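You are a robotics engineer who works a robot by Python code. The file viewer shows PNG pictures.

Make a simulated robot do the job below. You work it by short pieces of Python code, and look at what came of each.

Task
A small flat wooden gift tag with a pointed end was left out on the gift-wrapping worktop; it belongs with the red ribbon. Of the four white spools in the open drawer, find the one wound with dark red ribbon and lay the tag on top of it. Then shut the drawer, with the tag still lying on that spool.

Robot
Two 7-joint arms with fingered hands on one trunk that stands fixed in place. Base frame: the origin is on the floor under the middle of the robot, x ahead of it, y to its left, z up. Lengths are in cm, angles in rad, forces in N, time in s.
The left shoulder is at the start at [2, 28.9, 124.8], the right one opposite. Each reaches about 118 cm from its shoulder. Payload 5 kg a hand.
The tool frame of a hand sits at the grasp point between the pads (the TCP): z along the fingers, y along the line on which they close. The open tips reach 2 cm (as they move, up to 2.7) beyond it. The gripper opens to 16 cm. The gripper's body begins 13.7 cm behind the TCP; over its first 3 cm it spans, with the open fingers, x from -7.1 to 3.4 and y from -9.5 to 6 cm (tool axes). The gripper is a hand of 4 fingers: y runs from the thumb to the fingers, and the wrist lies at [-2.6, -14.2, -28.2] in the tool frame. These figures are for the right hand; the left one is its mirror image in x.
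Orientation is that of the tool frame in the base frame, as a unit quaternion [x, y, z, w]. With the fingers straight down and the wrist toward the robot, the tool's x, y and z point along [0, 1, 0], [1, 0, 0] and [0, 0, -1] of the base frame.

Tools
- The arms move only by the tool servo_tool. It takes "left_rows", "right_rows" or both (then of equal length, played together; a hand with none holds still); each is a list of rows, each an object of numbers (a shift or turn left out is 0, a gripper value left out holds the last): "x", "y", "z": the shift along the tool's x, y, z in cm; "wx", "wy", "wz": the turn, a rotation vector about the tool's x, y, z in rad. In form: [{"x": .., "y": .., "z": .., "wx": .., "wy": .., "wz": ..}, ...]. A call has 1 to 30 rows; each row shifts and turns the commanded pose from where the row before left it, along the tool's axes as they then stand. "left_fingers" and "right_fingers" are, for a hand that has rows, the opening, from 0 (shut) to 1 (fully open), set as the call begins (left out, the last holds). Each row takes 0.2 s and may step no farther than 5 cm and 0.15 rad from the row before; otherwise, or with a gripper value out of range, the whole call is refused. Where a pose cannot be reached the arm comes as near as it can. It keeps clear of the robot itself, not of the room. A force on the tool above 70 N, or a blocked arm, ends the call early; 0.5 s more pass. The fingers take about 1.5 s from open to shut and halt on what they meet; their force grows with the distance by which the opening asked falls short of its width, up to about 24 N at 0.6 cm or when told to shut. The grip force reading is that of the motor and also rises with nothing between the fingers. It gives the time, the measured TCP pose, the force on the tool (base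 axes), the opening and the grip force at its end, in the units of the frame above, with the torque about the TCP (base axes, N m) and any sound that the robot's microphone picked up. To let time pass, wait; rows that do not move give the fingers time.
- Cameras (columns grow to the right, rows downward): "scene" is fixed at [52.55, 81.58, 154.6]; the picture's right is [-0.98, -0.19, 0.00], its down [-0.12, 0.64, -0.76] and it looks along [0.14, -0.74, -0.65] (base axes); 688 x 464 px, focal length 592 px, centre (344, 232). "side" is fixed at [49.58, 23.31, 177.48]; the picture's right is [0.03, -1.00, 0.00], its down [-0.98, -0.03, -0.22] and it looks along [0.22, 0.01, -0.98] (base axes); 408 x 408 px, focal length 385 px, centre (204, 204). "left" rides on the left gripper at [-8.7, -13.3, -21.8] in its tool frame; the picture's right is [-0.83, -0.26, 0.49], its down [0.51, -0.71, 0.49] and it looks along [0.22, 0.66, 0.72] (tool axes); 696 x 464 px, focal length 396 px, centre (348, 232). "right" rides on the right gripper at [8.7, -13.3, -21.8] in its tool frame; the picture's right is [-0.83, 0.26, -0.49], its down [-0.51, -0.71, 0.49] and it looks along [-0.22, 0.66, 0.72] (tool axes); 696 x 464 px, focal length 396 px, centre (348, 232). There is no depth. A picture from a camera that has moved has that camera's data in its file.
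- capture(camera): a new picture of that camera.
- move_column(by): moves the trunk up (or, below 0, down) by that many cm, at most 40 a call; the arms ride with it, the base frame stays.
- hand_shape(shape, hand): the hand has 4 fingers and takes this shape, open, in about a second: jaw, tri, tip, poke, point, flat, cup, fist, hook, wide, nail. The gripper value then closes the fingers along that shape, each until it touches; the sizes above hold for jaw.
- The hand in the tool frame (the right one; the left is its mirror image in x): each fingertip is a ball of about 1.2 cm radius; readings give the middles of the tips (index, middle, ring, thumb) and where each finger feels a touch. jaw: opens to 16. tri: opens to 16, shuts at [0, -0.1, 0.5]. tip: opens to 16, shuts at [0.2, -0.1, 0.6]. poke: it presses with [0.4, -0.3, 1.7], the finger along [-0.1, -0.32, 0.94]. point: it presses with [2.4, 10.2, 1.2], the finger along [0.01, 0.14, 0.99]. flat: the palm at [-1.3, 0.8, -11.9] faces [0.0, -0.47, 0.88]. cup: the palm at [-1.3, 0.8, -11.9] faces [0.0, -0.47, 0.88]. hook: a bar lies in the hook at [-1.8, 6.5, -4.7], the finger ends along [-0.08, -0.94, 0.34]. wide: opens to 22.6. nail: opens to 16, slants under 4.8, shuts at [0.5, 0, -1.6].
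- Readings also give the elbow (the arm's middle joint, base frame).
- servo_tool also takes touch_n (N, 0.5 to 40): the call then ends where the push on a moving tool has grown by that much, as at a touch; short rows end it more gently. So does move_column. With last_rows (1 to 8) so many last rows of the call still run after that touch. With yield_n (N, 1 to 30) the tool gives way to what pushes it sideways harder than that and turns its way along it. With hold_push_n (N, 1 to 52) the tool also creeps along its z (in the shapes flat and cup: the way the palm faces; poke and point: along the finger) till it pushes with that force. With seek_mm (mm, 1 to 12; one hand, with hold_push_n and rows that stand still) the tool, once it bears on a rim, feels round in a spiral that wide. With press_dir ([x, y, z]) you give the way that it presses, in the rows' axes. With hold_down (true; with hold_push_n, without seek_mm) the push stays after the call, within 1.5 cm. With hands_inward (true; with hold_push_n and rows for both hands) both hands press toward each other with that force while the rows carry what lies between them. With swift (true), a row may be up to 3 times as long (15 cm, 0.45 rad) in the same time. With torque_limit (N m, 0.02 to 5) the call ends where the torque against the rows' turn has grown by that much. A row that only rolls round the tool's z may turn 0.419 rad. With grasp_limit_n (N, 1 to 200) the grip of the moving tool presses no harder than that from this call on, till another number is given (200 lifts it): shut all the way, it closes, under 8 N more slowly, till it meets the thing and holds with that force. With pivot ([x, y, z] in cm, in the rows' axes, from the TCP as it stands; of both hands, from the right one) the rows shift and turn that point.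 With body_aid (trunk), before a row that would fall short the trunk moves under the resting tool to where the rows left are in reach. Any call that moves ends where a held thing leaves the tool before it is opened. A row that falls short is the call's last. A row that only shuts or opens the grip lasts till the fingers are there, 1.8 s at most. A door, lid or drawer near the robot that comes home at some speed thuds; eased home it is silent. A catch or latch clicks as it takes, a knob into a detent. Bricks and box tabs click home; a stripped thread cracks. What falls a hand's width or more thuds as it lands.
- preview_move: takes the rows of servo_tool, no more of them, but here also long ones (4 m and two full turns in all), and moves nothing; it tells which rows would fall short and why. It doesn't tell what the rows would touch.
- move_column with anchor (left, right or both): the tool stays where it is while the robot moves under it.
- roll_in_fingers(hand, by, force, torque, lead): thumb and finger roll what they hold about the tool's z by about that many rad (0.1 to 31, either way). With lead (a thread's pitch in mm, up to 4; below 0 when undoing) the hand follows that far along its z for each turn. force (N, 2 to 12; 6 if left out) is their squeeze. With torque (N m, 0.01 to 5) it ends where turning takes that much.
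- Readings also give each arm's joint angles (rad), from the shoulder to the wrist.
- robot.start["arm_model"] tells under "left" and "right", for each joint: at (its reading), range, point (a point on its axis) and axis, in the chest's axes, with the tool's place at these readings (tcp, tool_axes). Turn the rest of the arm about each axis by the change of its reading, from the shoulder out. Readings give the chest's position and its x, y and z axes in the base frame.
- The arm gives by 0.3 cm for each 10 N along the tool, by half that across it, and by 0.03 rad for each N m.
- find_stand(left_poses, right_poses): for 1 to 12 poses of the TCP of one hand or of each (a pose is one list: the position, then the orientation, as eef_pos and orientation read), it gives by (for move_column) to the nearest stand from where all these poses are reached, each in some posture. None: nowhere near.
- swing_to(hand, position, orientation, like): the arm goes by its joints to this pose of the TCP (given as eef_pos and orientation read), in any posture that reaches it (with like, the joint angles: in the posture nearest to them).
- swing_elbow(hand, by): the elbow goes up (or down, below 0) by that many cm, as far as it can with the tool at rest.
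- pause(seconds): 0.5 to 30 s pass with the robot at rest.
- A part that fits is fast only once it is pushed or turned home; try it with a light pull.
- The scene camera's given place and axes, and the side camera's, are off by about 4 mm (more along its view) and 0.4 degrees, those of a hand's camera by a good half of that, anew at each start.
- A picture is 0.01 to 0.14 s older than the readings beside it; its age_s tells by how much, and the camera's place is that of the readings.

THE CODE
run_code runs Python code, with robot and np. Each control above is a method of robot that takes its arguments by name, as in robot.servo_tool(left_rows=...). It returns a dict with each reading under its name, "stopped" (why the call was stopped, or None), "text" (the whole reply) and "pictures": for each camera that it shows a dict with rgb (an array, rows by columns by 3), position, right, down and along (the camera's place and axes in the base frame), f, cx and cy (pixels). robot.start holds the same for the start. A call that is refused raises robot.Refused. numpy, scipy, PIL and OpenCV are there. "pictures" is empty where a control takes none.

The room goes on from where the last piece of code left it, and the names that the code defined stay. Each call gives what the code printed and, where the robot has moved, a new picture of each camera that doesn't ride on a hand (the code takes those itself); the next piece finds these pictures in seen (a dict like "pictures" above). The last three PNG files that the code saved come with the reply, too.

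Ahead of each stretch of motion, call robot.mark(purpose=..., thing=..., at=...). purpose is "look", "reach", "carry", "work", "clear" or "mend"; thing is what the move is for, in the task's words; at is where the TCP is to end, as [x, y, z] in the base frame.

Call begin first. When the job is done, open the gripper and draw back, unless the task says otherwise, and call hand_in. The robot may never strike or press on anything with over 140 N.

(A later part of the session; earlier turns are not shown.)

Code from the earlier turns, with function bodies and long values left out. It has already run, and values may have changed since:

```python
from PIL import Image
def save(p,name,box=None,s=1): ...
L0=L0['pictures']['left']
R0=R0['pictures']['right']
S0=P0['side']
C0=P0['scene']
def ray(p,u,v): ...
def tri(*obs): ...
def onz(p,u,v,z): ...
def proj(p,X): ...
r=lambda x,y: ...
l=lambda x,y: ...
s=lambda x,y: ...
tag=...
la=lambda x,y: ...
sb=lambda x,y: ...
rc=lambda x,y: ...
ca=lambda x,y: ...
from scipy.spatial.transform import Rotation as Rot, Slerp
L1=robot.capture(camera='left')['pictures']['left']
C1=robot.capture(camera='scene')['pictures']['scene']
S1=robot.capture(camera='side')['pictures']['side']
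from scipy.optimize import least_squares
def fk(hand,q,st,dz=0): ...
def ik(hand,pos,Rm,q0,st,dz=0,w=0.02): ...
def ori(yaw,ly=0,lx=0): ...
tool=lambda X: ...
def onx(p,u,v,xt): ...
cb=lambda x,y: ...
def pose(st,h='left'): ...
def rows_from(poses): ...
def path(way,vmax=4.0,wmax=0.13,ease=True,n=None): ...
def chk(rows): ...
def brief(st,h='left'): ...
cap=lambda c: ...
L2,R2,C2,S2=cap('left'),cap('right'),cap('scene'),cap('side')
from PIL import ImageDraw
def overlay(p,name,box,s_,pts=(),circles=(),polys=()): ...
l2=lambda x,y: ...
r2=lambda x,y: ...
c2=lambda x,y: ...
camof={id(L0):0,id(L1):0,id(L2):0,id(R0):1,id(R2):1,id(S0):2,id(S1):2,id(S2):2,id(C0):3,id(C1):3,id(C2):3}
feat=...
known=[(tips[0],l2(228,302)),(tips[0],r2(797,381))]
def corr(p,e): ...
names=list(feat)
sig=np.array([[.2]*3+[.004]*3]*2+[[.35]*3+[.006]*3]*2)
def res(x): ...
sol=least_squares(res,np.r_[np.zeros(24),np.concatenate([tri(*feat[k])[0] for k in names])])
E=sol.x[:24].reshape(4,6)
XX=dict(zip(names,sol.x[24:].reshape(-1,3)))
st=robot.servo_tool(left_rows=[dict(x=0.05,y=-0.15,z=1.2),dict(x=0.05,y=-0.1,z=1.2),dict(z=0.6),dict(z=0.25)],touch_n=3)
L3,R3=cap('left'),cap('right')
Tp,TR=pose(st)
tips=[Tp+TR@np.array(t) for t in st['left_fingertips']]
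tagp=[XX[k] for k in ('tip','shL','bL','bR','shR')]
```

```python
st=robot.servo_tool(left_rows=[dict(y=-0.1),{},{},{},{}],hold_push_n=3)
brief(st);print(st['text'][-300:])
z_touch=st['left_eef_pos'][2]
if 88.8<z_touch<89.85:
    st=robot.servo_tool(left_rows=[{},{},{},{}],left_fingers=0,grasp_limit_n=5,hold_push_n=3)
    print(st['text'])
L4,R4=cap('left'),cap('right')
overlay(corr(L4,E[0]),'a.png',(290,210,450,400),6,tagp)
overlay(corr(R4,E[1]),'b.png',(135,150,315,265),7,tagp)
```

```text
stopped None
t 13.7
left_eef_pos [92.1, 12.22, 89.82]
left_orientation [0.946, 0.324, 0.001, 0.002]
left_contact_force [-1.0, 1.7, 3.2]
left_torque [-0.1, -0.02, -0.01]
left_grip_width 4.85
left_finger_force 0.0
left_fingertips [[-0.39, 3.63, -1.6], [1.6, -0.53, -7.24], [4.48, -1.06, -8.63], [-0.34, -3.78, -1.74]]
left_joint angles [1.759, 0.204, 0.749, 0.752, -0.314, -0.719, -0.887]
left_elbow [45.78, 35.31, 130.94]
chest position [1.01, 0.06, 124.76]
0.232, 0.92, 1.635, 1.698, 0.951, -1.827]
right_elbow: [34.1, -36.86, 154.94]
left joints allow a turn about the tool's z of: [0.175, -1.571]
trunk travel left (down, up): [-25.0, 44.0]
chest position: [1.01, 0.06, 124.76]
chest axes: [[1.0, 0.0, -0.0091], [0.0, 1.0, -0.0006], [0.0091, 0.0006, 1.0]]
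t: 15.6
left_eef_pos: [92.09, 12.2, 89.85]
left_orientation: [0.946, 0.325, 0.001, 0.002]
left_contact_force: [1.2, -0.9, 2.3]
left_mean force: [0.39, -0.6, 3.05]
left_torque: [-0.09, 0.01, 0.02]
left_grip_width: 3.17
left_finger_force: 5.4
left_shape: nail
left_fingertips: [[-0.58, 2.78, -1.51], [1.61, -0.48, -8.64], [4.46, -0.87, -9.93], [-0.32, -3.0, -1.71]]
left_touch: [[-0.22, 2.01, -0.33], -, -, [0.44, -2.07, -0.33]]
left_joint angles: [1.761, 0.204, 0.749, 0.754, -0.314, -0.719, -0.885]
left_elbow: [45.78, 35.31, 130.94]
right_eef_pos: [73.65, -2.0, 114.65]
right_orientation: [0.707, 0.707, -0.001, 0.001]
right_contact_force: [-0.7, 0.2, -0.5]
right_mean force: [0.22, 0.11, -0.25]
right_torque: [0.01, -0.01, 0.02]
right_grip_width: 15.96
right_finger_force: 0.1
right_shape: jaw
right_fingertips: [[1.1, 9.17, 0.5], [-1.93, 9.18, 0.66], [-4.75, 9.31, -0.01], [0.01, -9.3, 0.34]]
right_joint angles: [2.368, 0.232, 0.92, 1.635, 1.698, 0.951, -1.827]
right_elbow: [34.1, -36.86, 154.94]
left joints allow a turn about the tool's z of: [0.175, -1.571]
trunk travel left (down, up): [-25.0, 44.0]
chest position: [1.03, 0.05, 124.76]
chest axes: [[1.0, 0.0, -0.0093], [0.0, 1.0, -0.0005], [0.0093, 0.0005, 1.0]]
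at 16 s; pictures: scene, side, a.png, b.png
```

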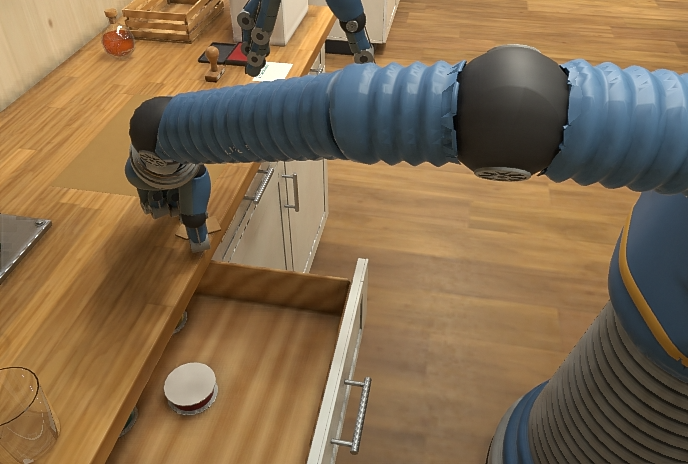

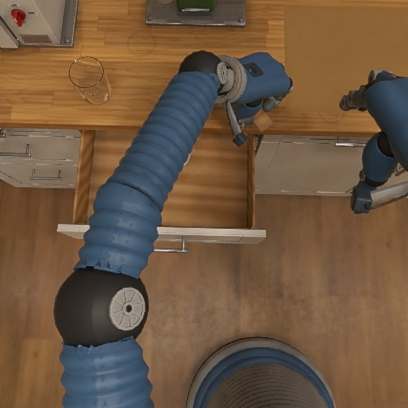

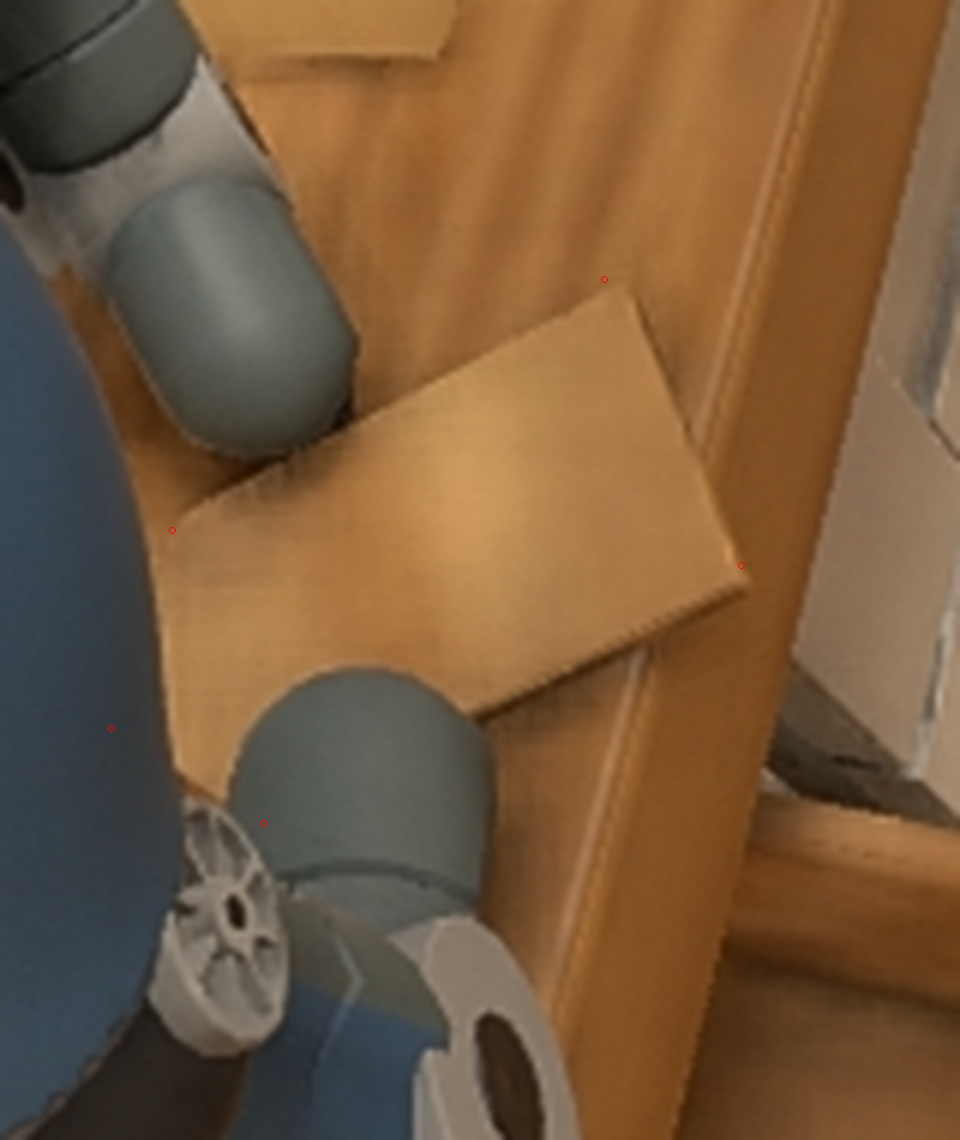

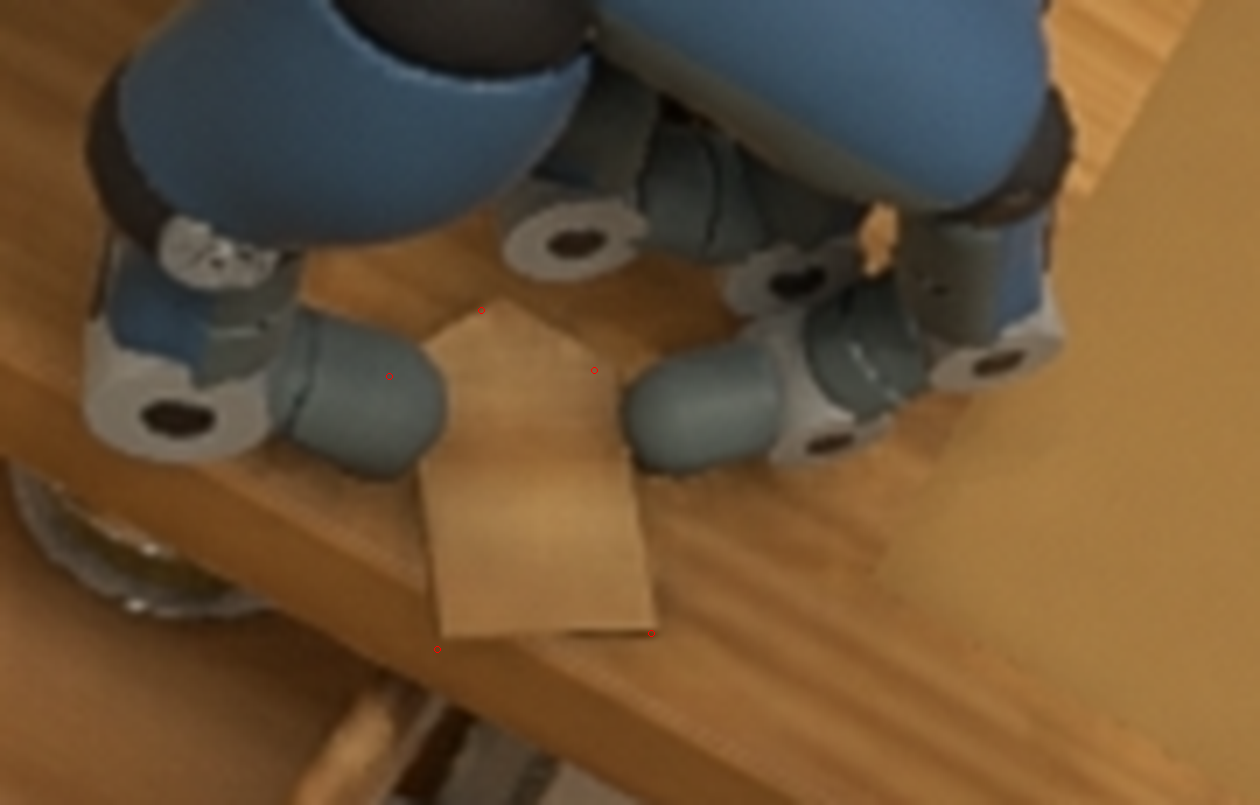

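```python
robot.mark(purpose="carry",thing="wooden gift tag",at=[92.1,12.2,93.8])
st=robot.servo_tool(left_rows=[dict(z=-0.8)]*5)
brief(st);print(st.get('left_touch'))
L5,R5=cap('left'),cap('right');st5=st
save(L5,'a.png',(290,210,450,400),6);save(R5,'b.png',(135,140,315,255),7)
```

```text
stopped None
t 17.9
left_eef_pos [91.84, 12.22, 93.85]
left_orientation [0.946, 0.325, 0.002, 0.0]
left_contact_force [-1.0, 0.1, 0.4]
left_torque [-0.01, 0.02, -0.03]
left_grip_width 3.06
left_finger_force 4.8
left_fingertips [[-0.58, 2.78, -1.51], [1.58, -0.53, -8.88], [4.54, -0.84, -10.0], [-0.32, -3.0, -1.71]]
left_joint angles [1.826, 0.211, 0.733, 0.789, -0.314, -0.742, -0.853]
left_elbow [45.44, 36.12, 133.36]
chest position [1.05, 0.07, 124.76]
[[0.29, 1.95, -0.39], None, None, [0.39, -2.07, -0.4]]
at 18 s; pictures: scene, side, a.png, b.png
```

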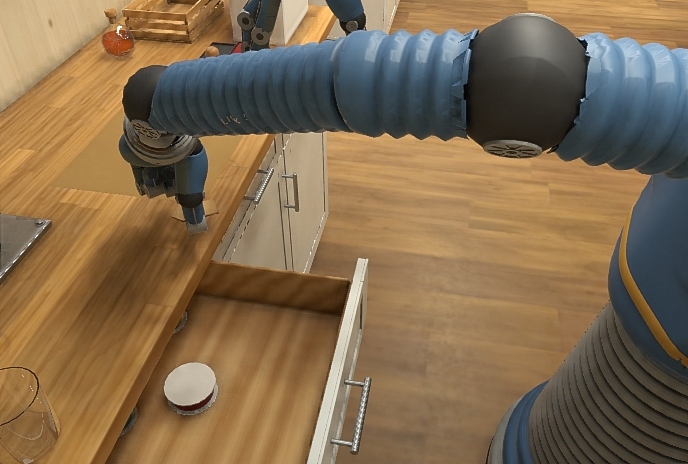

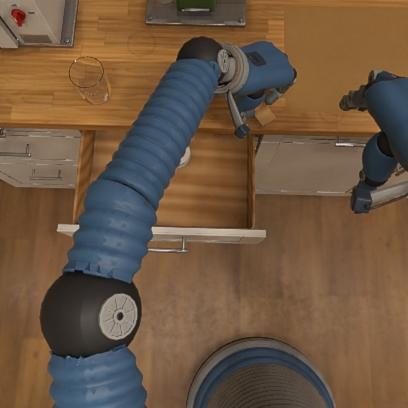

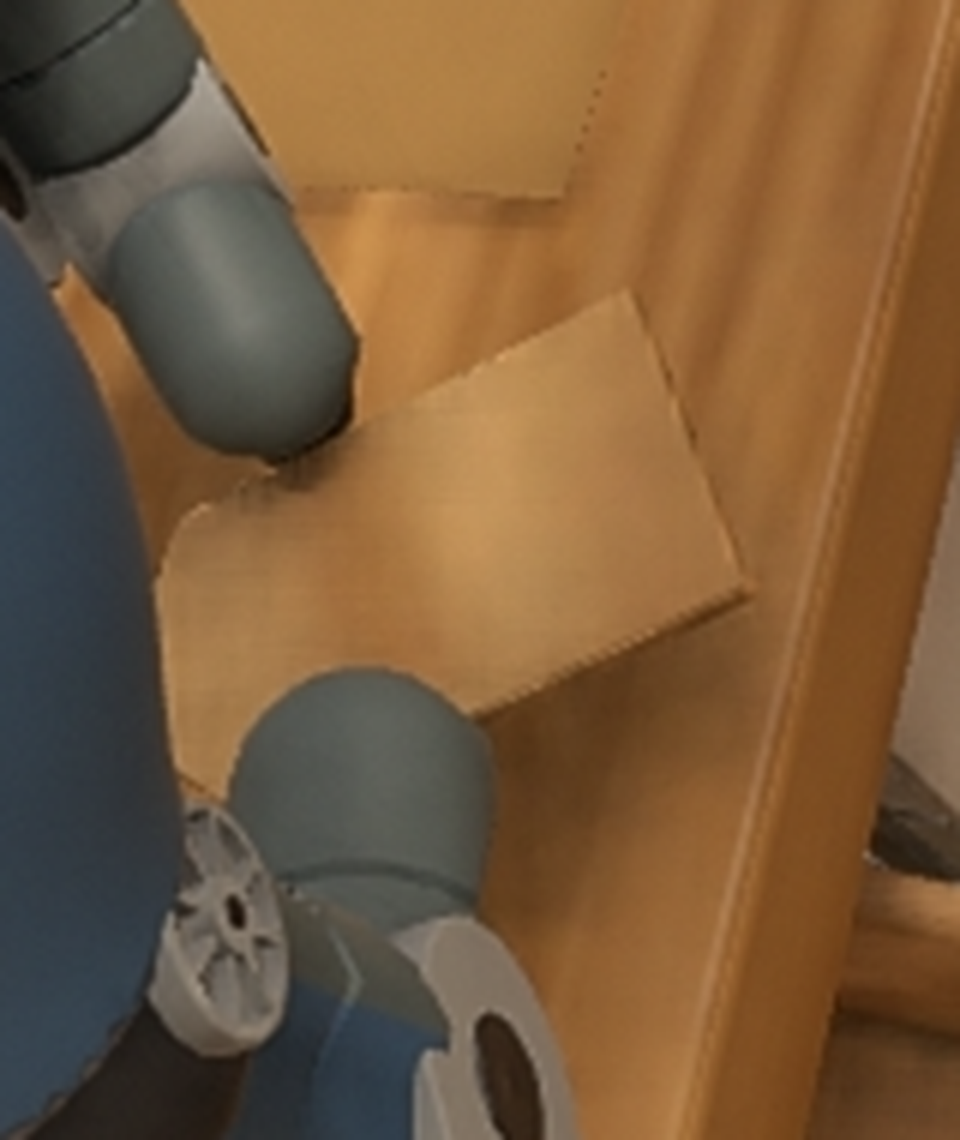

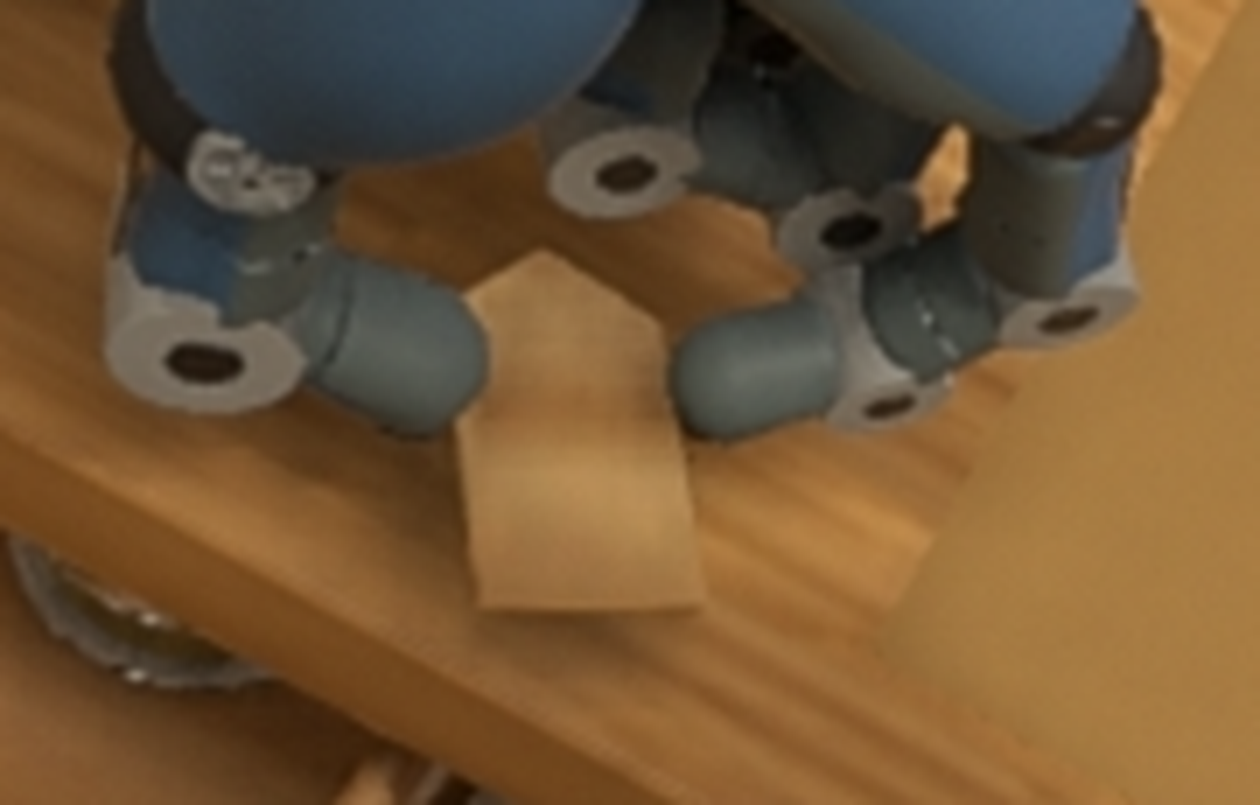

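```python
Tp,TR=pose(st5);cL=corr(L5,E[0]);cR=corr(R5,E[1])
l5=lambda x,y:(cL,290+x/6,210+y/6);r5=lambda x,y:(cR,135+x/7,140+y/7)
tool=lambda X:(TR.T@(np.array(X)-Tp)).round(2)
def onzt(p,u_,v_,zt):
    o,d=ray(p,u_,v_);o=TR.T@(o-Tp);d=TR.T@d;return (o+d*(zt-o[2])/d[2]).round(2)
for k,o in dict(bL=(l5(750,590),r5(478,610)),bR=(l5(628,289),r5(706,605)),shR=(l5(190,512),r5(660,325)),thIP=(l5(510,1075),r5(205,362)),thMCP=(l5(235,910),r5(248,183))).items():
    X,e=tri(*o);print(k,tool(X),e)
print('tag by left cam at z=-0.5',[onzt(*l5(*a),-0.5) for a in [(750,590),(628,289),(190,512)]])
print('tag by right cam at z=-0.5',[onzt(*r5(*a),-0.5) for a in [(478,610),(706,605),(660,325),(545,248)]])
print('idx DIP',onx(*r5(890,405),-1.9),'PIP',onx(*r5(1068,318),-2.1),'MCP',onx(*r5(1105,122),-2.3))
TAG=np.array([[3.05,0,-.35],[1.55,-2,-.35],[-4.4,-2,-.35],[-4.4,1.9,-.35],[1.55,1.9,-.35]])
SPH=[((-.58,2.78,-1.5),1.3),((-.32,-3,-1.7),1.5),((-.6,-6,-2.8),2.2),((-1,-5.8,-5.5),1.9),((-1.1,-5.5,-7.8),2.2),((-1.2,-4,-10),2.7),((-1.0,-2.5,-12.5),2.9),
((-.7,4.7,-2.4),1.7),((-.9,6.8,-4.8),1.8),((-1,5.8,-7.5),1.6),((-1,4.6,-10),2.0),((-.7,2,-13),2.6),((-.5,-2,-16),3.4),((0,-5,-19),4),((2.6,-9,-22),6.5),((2.6,-14.2,-28.2),6.5),
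((5,3.7,-5.5),1.8),((5,-.8,-7),1.8),((5.5,3,-11),2.5),((-8.7,-13.6,-22.5),3.2)]
def boxd(X,lo,hi):
    d=np.maximum(np.maximum(np.array(lo)-X,X-np.array(hi)),0);n_=np.linalg.norm(d)
    return n_ if n_>0 else -min((X-lo).min(),(hi-X).min())
WT=(np.array([88.1,-100,86.8]),np.array([150,100,90.0]))
def clear(p,R,box=WT,tag_=True):
    ds=[(boxd(p+R@np.array(c),*box)-r_,c) for c,r_ in SPH]
    if tag_: ds+=[(boxd(p+R@c,*box)-.2,'tag') for c in TAG]
    d=min(ds,key=lambda a:a[0]);return round(float(d[0]),2),d[1]
Rp=ori(80,-10)
way=[pose(st),(np.array([86.5,23,95.]),ori(-10)),(np.array([81.5,30.5,92.]),ori(52,-6)),(np.array([81.3,32.0,84.0]),Rp)]
pp=path(way,vmax=3,wmax=0.13);rows=rows_from(pp);print(chk(rows))
print([clear(*a)[0] for a in pp])
for x in (85.3,85.6,86): print(x,[clear(np.array([x,32.5,76.9]),ori(y_,l_)) for y_,l_ in [(80,-8),(80,-10),(85,-10),(76,-10),(80,-12)]])
print(robot.preview_move(left_rows=rows)['text'])
```

```text
bL [-4.31 -2.09  0.07] [0.15, 0.15]
bR [-4.43  1.83 -0.06] [0.17, 0.17]
shR [ 1.47  2.08 -0.18] [0.2, 0.2]
thIP [-1.34 -6.51 -2.87] [0.17, 0.17]
thMCP [-1.73 -6.67 -8.03] [0.16, 0.16]
tag by left cam at z=-0.5 [array([-4.5 , -2.54, -0.5 ]), array([-4.61,  1.35, -0.5 ]), array([ 1.14,  1.66, -0.5 ])]
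tag by right cam at z=-0.5 [array([-4.52, -2.13, -0.5 ]), array([-4.53,  1.8 , -0.5 ]), array([ 1.46,  2.1 , -0.5 ]), array([ 3.09,  0.27, -0.5 ])]
idx DIP [-1.9  5.  -3. ] PIP [-2.1  7.1 -6.2] MCP [ -2.3   5.4 -11.9]
(20, np.float64(2.44), np.float64(0.127))
[3.99, 4.13, 4.4, 4.7, 4.91, 5.06, 5.14, 5.14, 5.11, 5.03, 4.91, 4.81, 4.56, 4.24, 3.84, 3.37, 2.64, 1.84, 1.91, 2.15, 2.62]
85.3 [(0.4, (-1, 4.6, -10)), (0.74, (-1, 4.6, -10)), (1.0, (-1.2, -4, -10)), (0.42, (-1, 4.6, -10)), (1.09, (-1, 4.6, -10))]
85.6 [(0.1, (-1, 4.6, -10)), (0.44, (-1, 4.6, -10)), (0.7, (-1.2, -4, -10)), (0.12, (-1, 4.6, -10)), (0.79, (-1, 4.6, -10))]
86 [(-0.3, (-1, 4.6, -10)), (0.04, (-1, 4.6, -10)), (0.3, (-1.2, -4, -10)), (-0.28, (-1, 4.6, -10)), (0.39, (-1, 4.6, -10))]
every row is in reach
left fingertips at the last pose, as now bent (base frame): [[82.0, 34.8, 85.6], [78.1, 32.1, 92.5], [75.1, 32.3, 93.1], [80.8, 29.1, 85.8]]
at 18 s; pictures: scene, side
```

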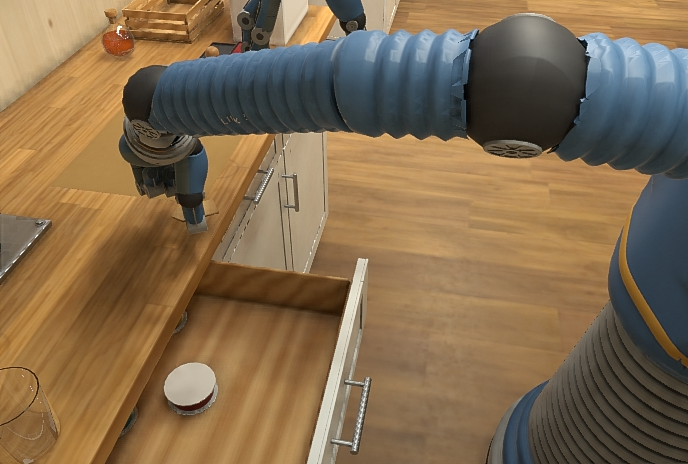

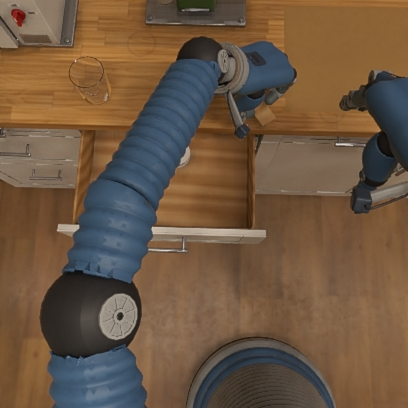

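```python
Rp=ori(85,-11)
way=[pose(st),(np.array([86.3,23,95.]),ori(-10)),(np.array([81.0,30.5,92.]),ori(55,-6)),(np.array([81.3,32.2,83.0]),Rp)]
pp=path(way,vmax=3,wmax=0.125);rows=rows_from(pp);print(chk(rows),min(clear(*a)[0] for a in pp))
robot.mark(purpose="carry",thing="wooden gift tag",at=[81.3,32.2,83.0])
st=robot.servo_tool(left_rows=rows)
brief(st);print(st.get('left_touch'))
L6,R6,C6,S6=cap('left'),cap('right'),cap('scene'),cap('side');st6=st
save(L6,'a.png',s=1.8);save(R6,'b.png',s=1.5)
```

```text
(22, np.float64(2.48), np.float64(0.119)) 2.17
stopped None
t 23.6
left_eef_pos [81.39, 32.21, 82.88]
left_orientation [0.047, 0.994, -0.003, 0.096]
left_contact_force [-0.7, -0.2, -0.8]
left_torque [-0.04, 0.02, 0.01]
left_grip_width 3.05
left_finger_force 5.3
left_fingertips [[-0.49, 2.66, -1.56], [1.58, -0.53, -8.88], [4.54, -0.75, -10.13], [-0.32, -3.0, -1.71]]
left_joint angles [1.991, -0.398, -0.304, 1.356, -0.414, -0.614, 2.136]
left_elbow [41.34, 12.63, 138.82]
chest position [1.13, 0.04, 124.7]
[[0.27, 2.05, -0.36], None, None, [0.39, -1.94, -0.39]]
at 24 s; pictures: scene, side, a.png, b.png
```

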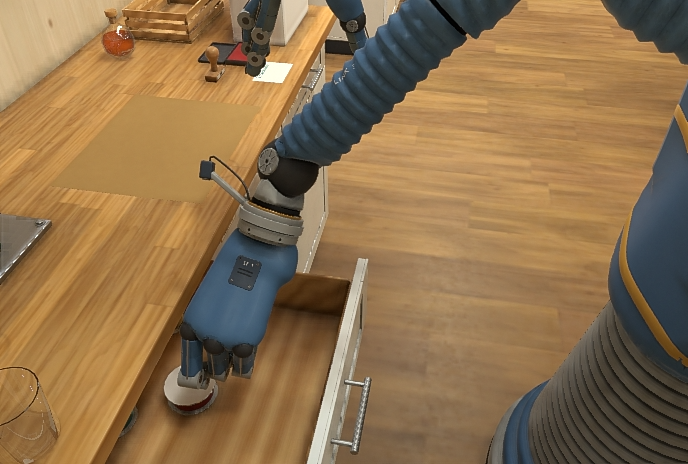

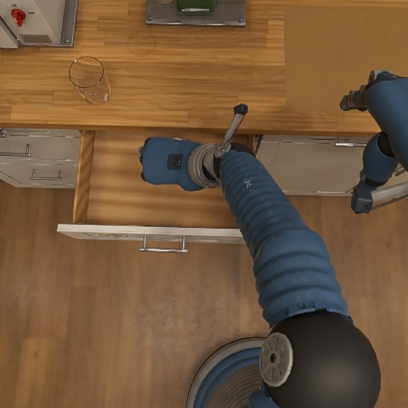

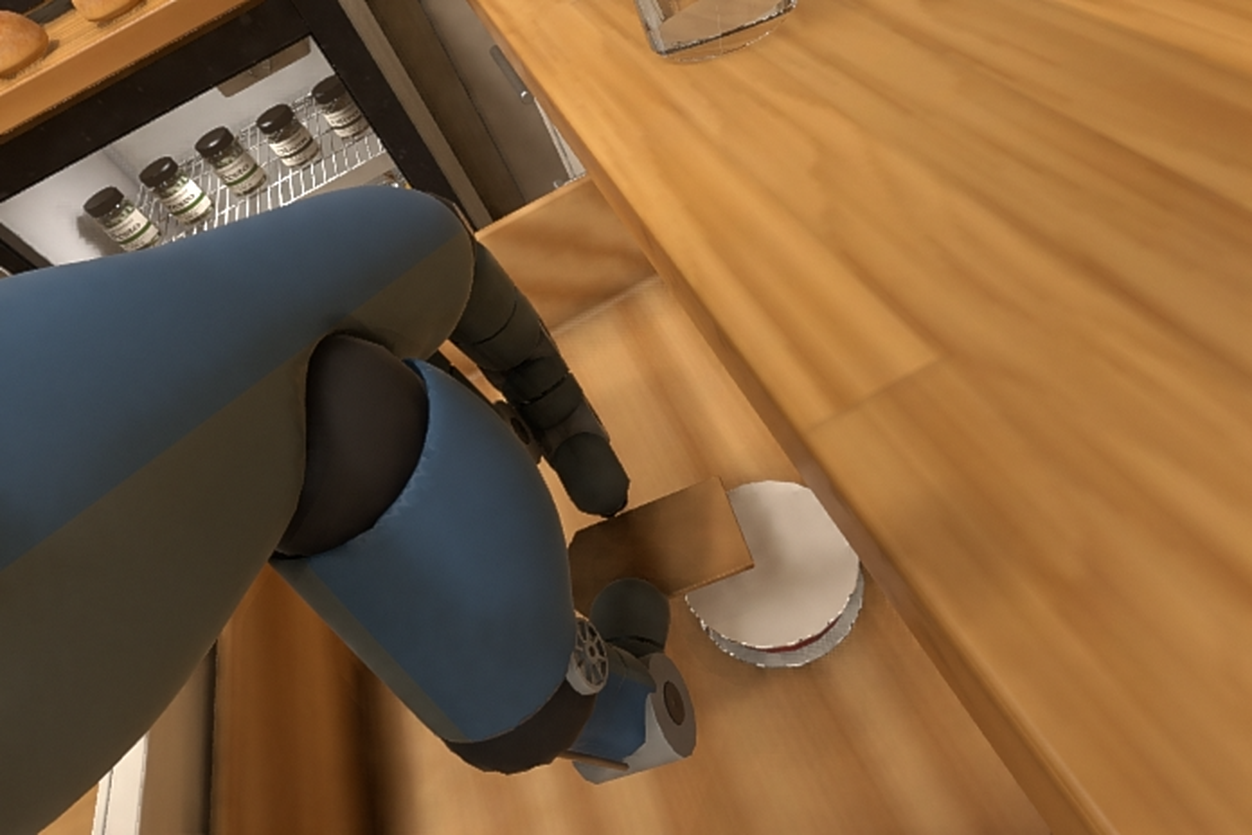

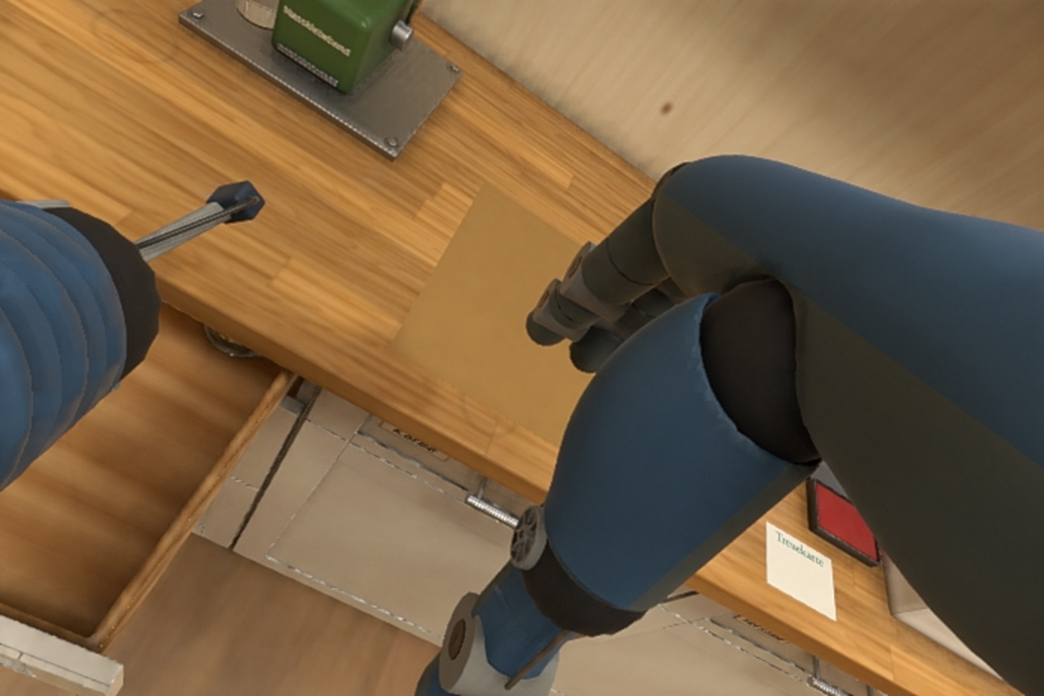

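```python
cL=corr(L6,E[0]);print(cL['position'])
save(L6,'a.png',(300,230,500,390),6)
def circ(pts):
    pts=np.array(pts)[:,:2];A=np.c_[2*pts,np.ones(len(pts))];c=np.linalg.lstsq(A,(pts**2).sum(1),rcond=None)[0];return c[:2].round(2),round(np.sqrt(c[2]+c[0]**2+c[1]**2),2)
for z in (76.3,76.6,76.9,77.2):
    print(z,circ([onz(cL,x/1.8,y/1.8,z) for x,y in [(735,487),(770,481),(803,486),(859,565),(852,598),(820,632),(775,647),(735,642),(700,620),(686,598)]]))
print('low edge',[onz(cL,x/1.8,y/1.8,86.9) for x,y in [(590,180),(800,478),(1040,830)]])
print('top edge',[onz(cL,x/1.8,y/1.8,90) for x,y in [(478,0),(803,432),(1100,830)]])
print('grain',onz(cL,945/1.8,358/1.8,90),XX['grain'])
Tp,TR=pose(st6)
ring=lambda c,r_,z:[np.array([c[0]+r_*np.cos(a),c[1]+r_*np.sin(a),z]) for a in np.linspace(0,2*np.pi,40)]
overlay(cL,'b.png',(200,100,560,464),3,[Tp+TR@c for c in TAG],[],[ring((86.5,32.7),4,76.8)])
overlay(corr(C6,E[3]),'c.png',(140,200,320,430),5,[],[(Tp+TR@np.array(c),r_) for c,r_ in SPH],[ring((86.5,32.7),4,76.8)])
```

```text
[ 84.46385463  18.21216558 105.95074731]
76.3 (array([86.65, 33.11]), np.float64(4.04))
76.6 (array([86.63, 32.97]), np.float64(4.0))
76.9 (array([86.6 , 32.82]), np.float64(3.96))
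77.2 (array([86.58, 32.66]), np.float64(3.92))
low edge [array([87.9 , 50.14, 86.9 ]), array([88.01, 29.61, 86.9 ]), array([87.93, 19.41, 86.9 ])]
top edge [array([87.99, 70.69, 90.  ]), array([88.2 , 28.95, 90.  ]), array([88.22, 18.84, 90.  ])]
grain [92.45 28.94 90.  ] [92.35516977 28.92041305 89.75972378]
at 24 s; pictures: a.png, b.png, c.png
```

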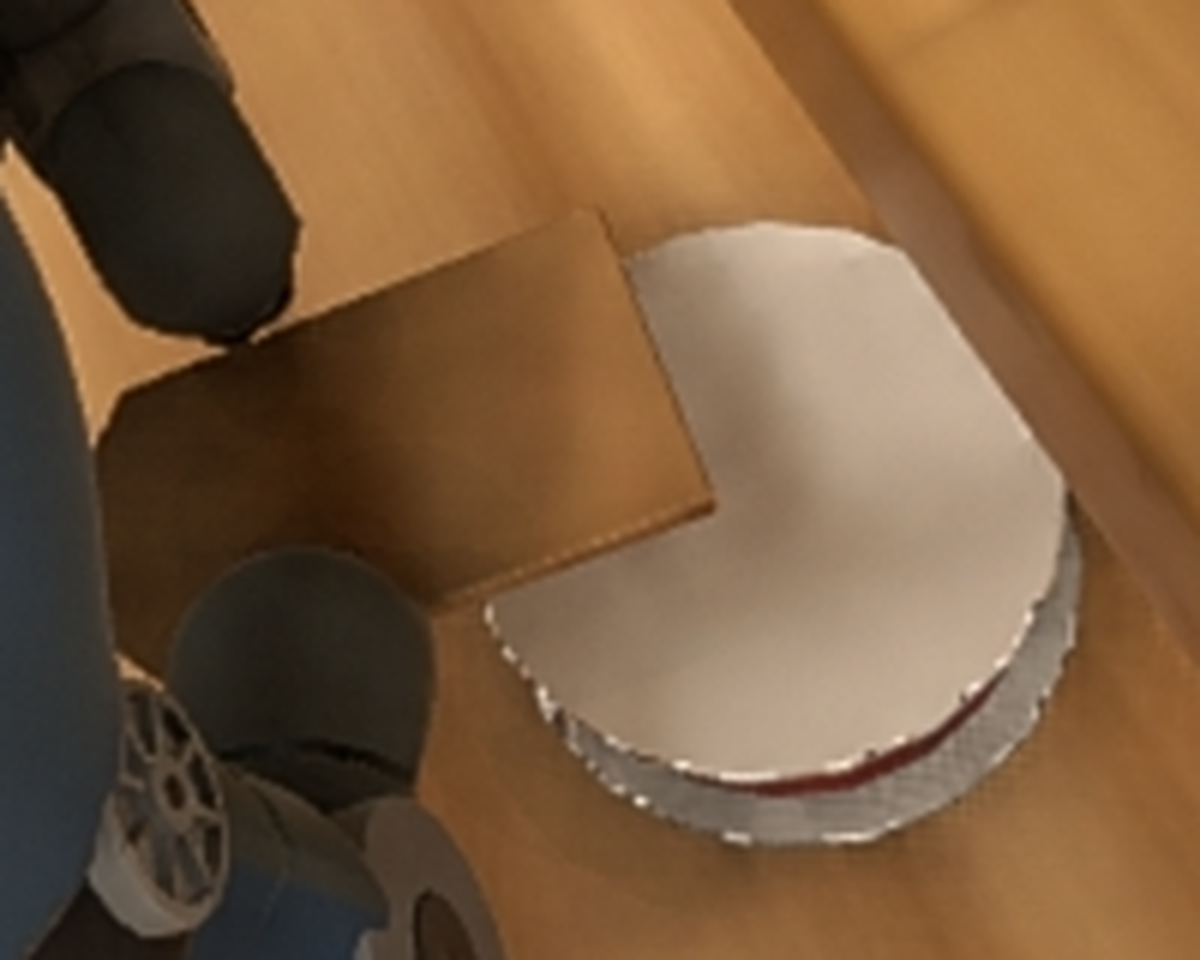

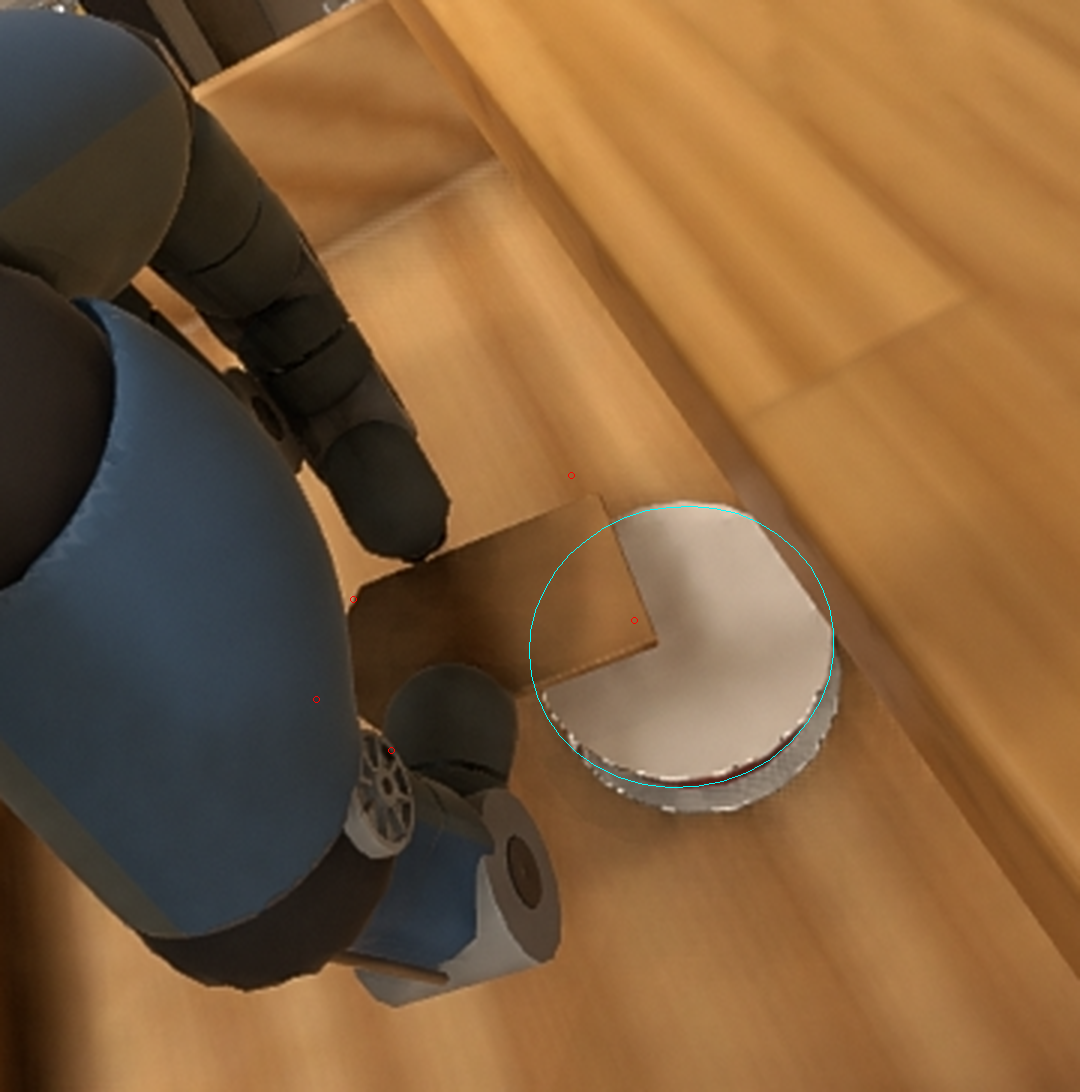

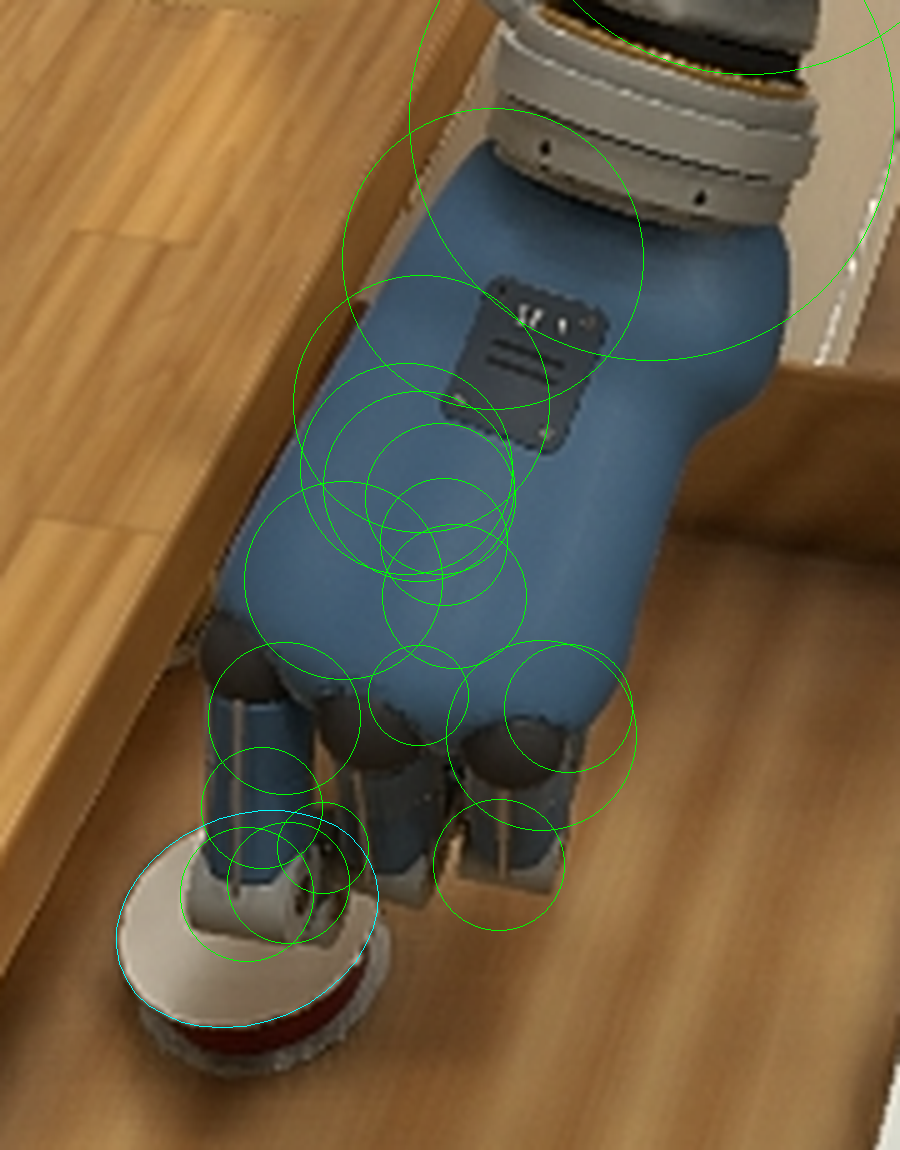

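```python
TAGT=np.array([[3.05,0.05,0],[1.5,-2,0],[-4.42,-1.95,0],[-4.42,1.95,0],[1.5,1.95,0]])
def fit_tag(p,st_,obs):
    Tp,TR=pose(st_)
    def pts(x): return (Rot.from_euler('yz',x[:2]).apply(TAGT)+[x[2],x[3],-0.35])
    def f(x): return np.concatenate([proj(p,Tp+TR@pts(x)[i])-np.array(uv) for i,uv in obs]+[[x[3]*10,x[1]*20]])
    s_=least_squares(f,np.zeros(4));return s_.x,np.abs(s_.fun).max(),np.array([Tp+TR@a for a in pts(s_.x)])
for p_,s__,ob in [(corr(L5,E[0]),st5,[(2,(415,308.3)),(3,(394.7,258.2)),(4,(321.7,295.3))]),(cL,st6,[(2,(418.8,313.7)),(3,(399.5,264.7)),(4,(320.5,295.5))])]:
    x,e,W=fit_tag(p_,s__,ob);print(np.degrees(x[:2]).round(1),x[2:].round(2),round(e,2),W.round(2).tolist())
way=[pose(st),(np.array([84.3,32.7,79.6]),Rp),(np.array([85.25,32.8,77.6]),Rp)]
pp=path(way,vmax=1.2);rows=rows_from(pp);print(chk(rows),[clear(*a)[0] for a in pp])
robot.mark(purpose="carry",thing="wooden gift tag",at=[85.3,32.8,76.8])
st=robot.servo_tool(left_rows=rows,touch_n=3)
brief(st);print(st.get('left_touch'))
L7,C7=cap('left'),cap('scene');st7=st
overlay(corr(L7,E[0]),'a.png',(260,200,460,380),6,[],[],[ring((86.6,32.8),4,76.8)]);save(L7,'b.png',s=1.5);save(C7,'c.png',(130,280,290,440),6)
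```

```text
[1.2 3. ] [-0.13 -0.19] 1.9 [[94.15, 14.0, 94.28], [91.71, 14.79, 94.24], [86.88, 11.36, 94.08], [89.12, 8.16, 94.09], [93.97, 11.55, 94.24]]
[11.5  2.1] [-0.24 -0.06] 0.75 [[78.53, 32.58, 83.29], [79.8, 30.35, 83.26], [85.68, 29.62, 83.21], [86.19, 33.49, 83.25], [80.32, 34.26, 83.3]]
(8, np.float64(1.08), np.float64(0.002)) [3.37, 3.38, 3.41, 2.72, 2.28, 2.16, 1.69, 1.36, 1.23]
stopped None
t 27.7
left_eef_pos [85.09, 32.8, 77.77]
left_orientation [0.041, 0.994, -0.004, 0.097]
left_contact_force [-0.7, -0.5, 0.3]
left_torque [0.04, -0.02, 0.02]
left_grip_width 3.05
left_finger_force 5.1
left_fingertips [[-0.49, 2.66, -1.56], [1.58, -0.53, -8.88], [4.54, -0.75, -10.13], [-0.32, -3.0, -1.71]]
left_joint angles [1.859, -0.264, -0.19, 1.148, -0.648, -0.721, 2.267]
left_elbow [44.41, 17.78, 133.81]
chest position [1.24, -0.05, 124.74]
[[0.4, 2.05, -0.42], None, None, [0.39, -2.03, -0.4]]
at 28 s; pictures: scene, side, a.png, b.png, c.png
```

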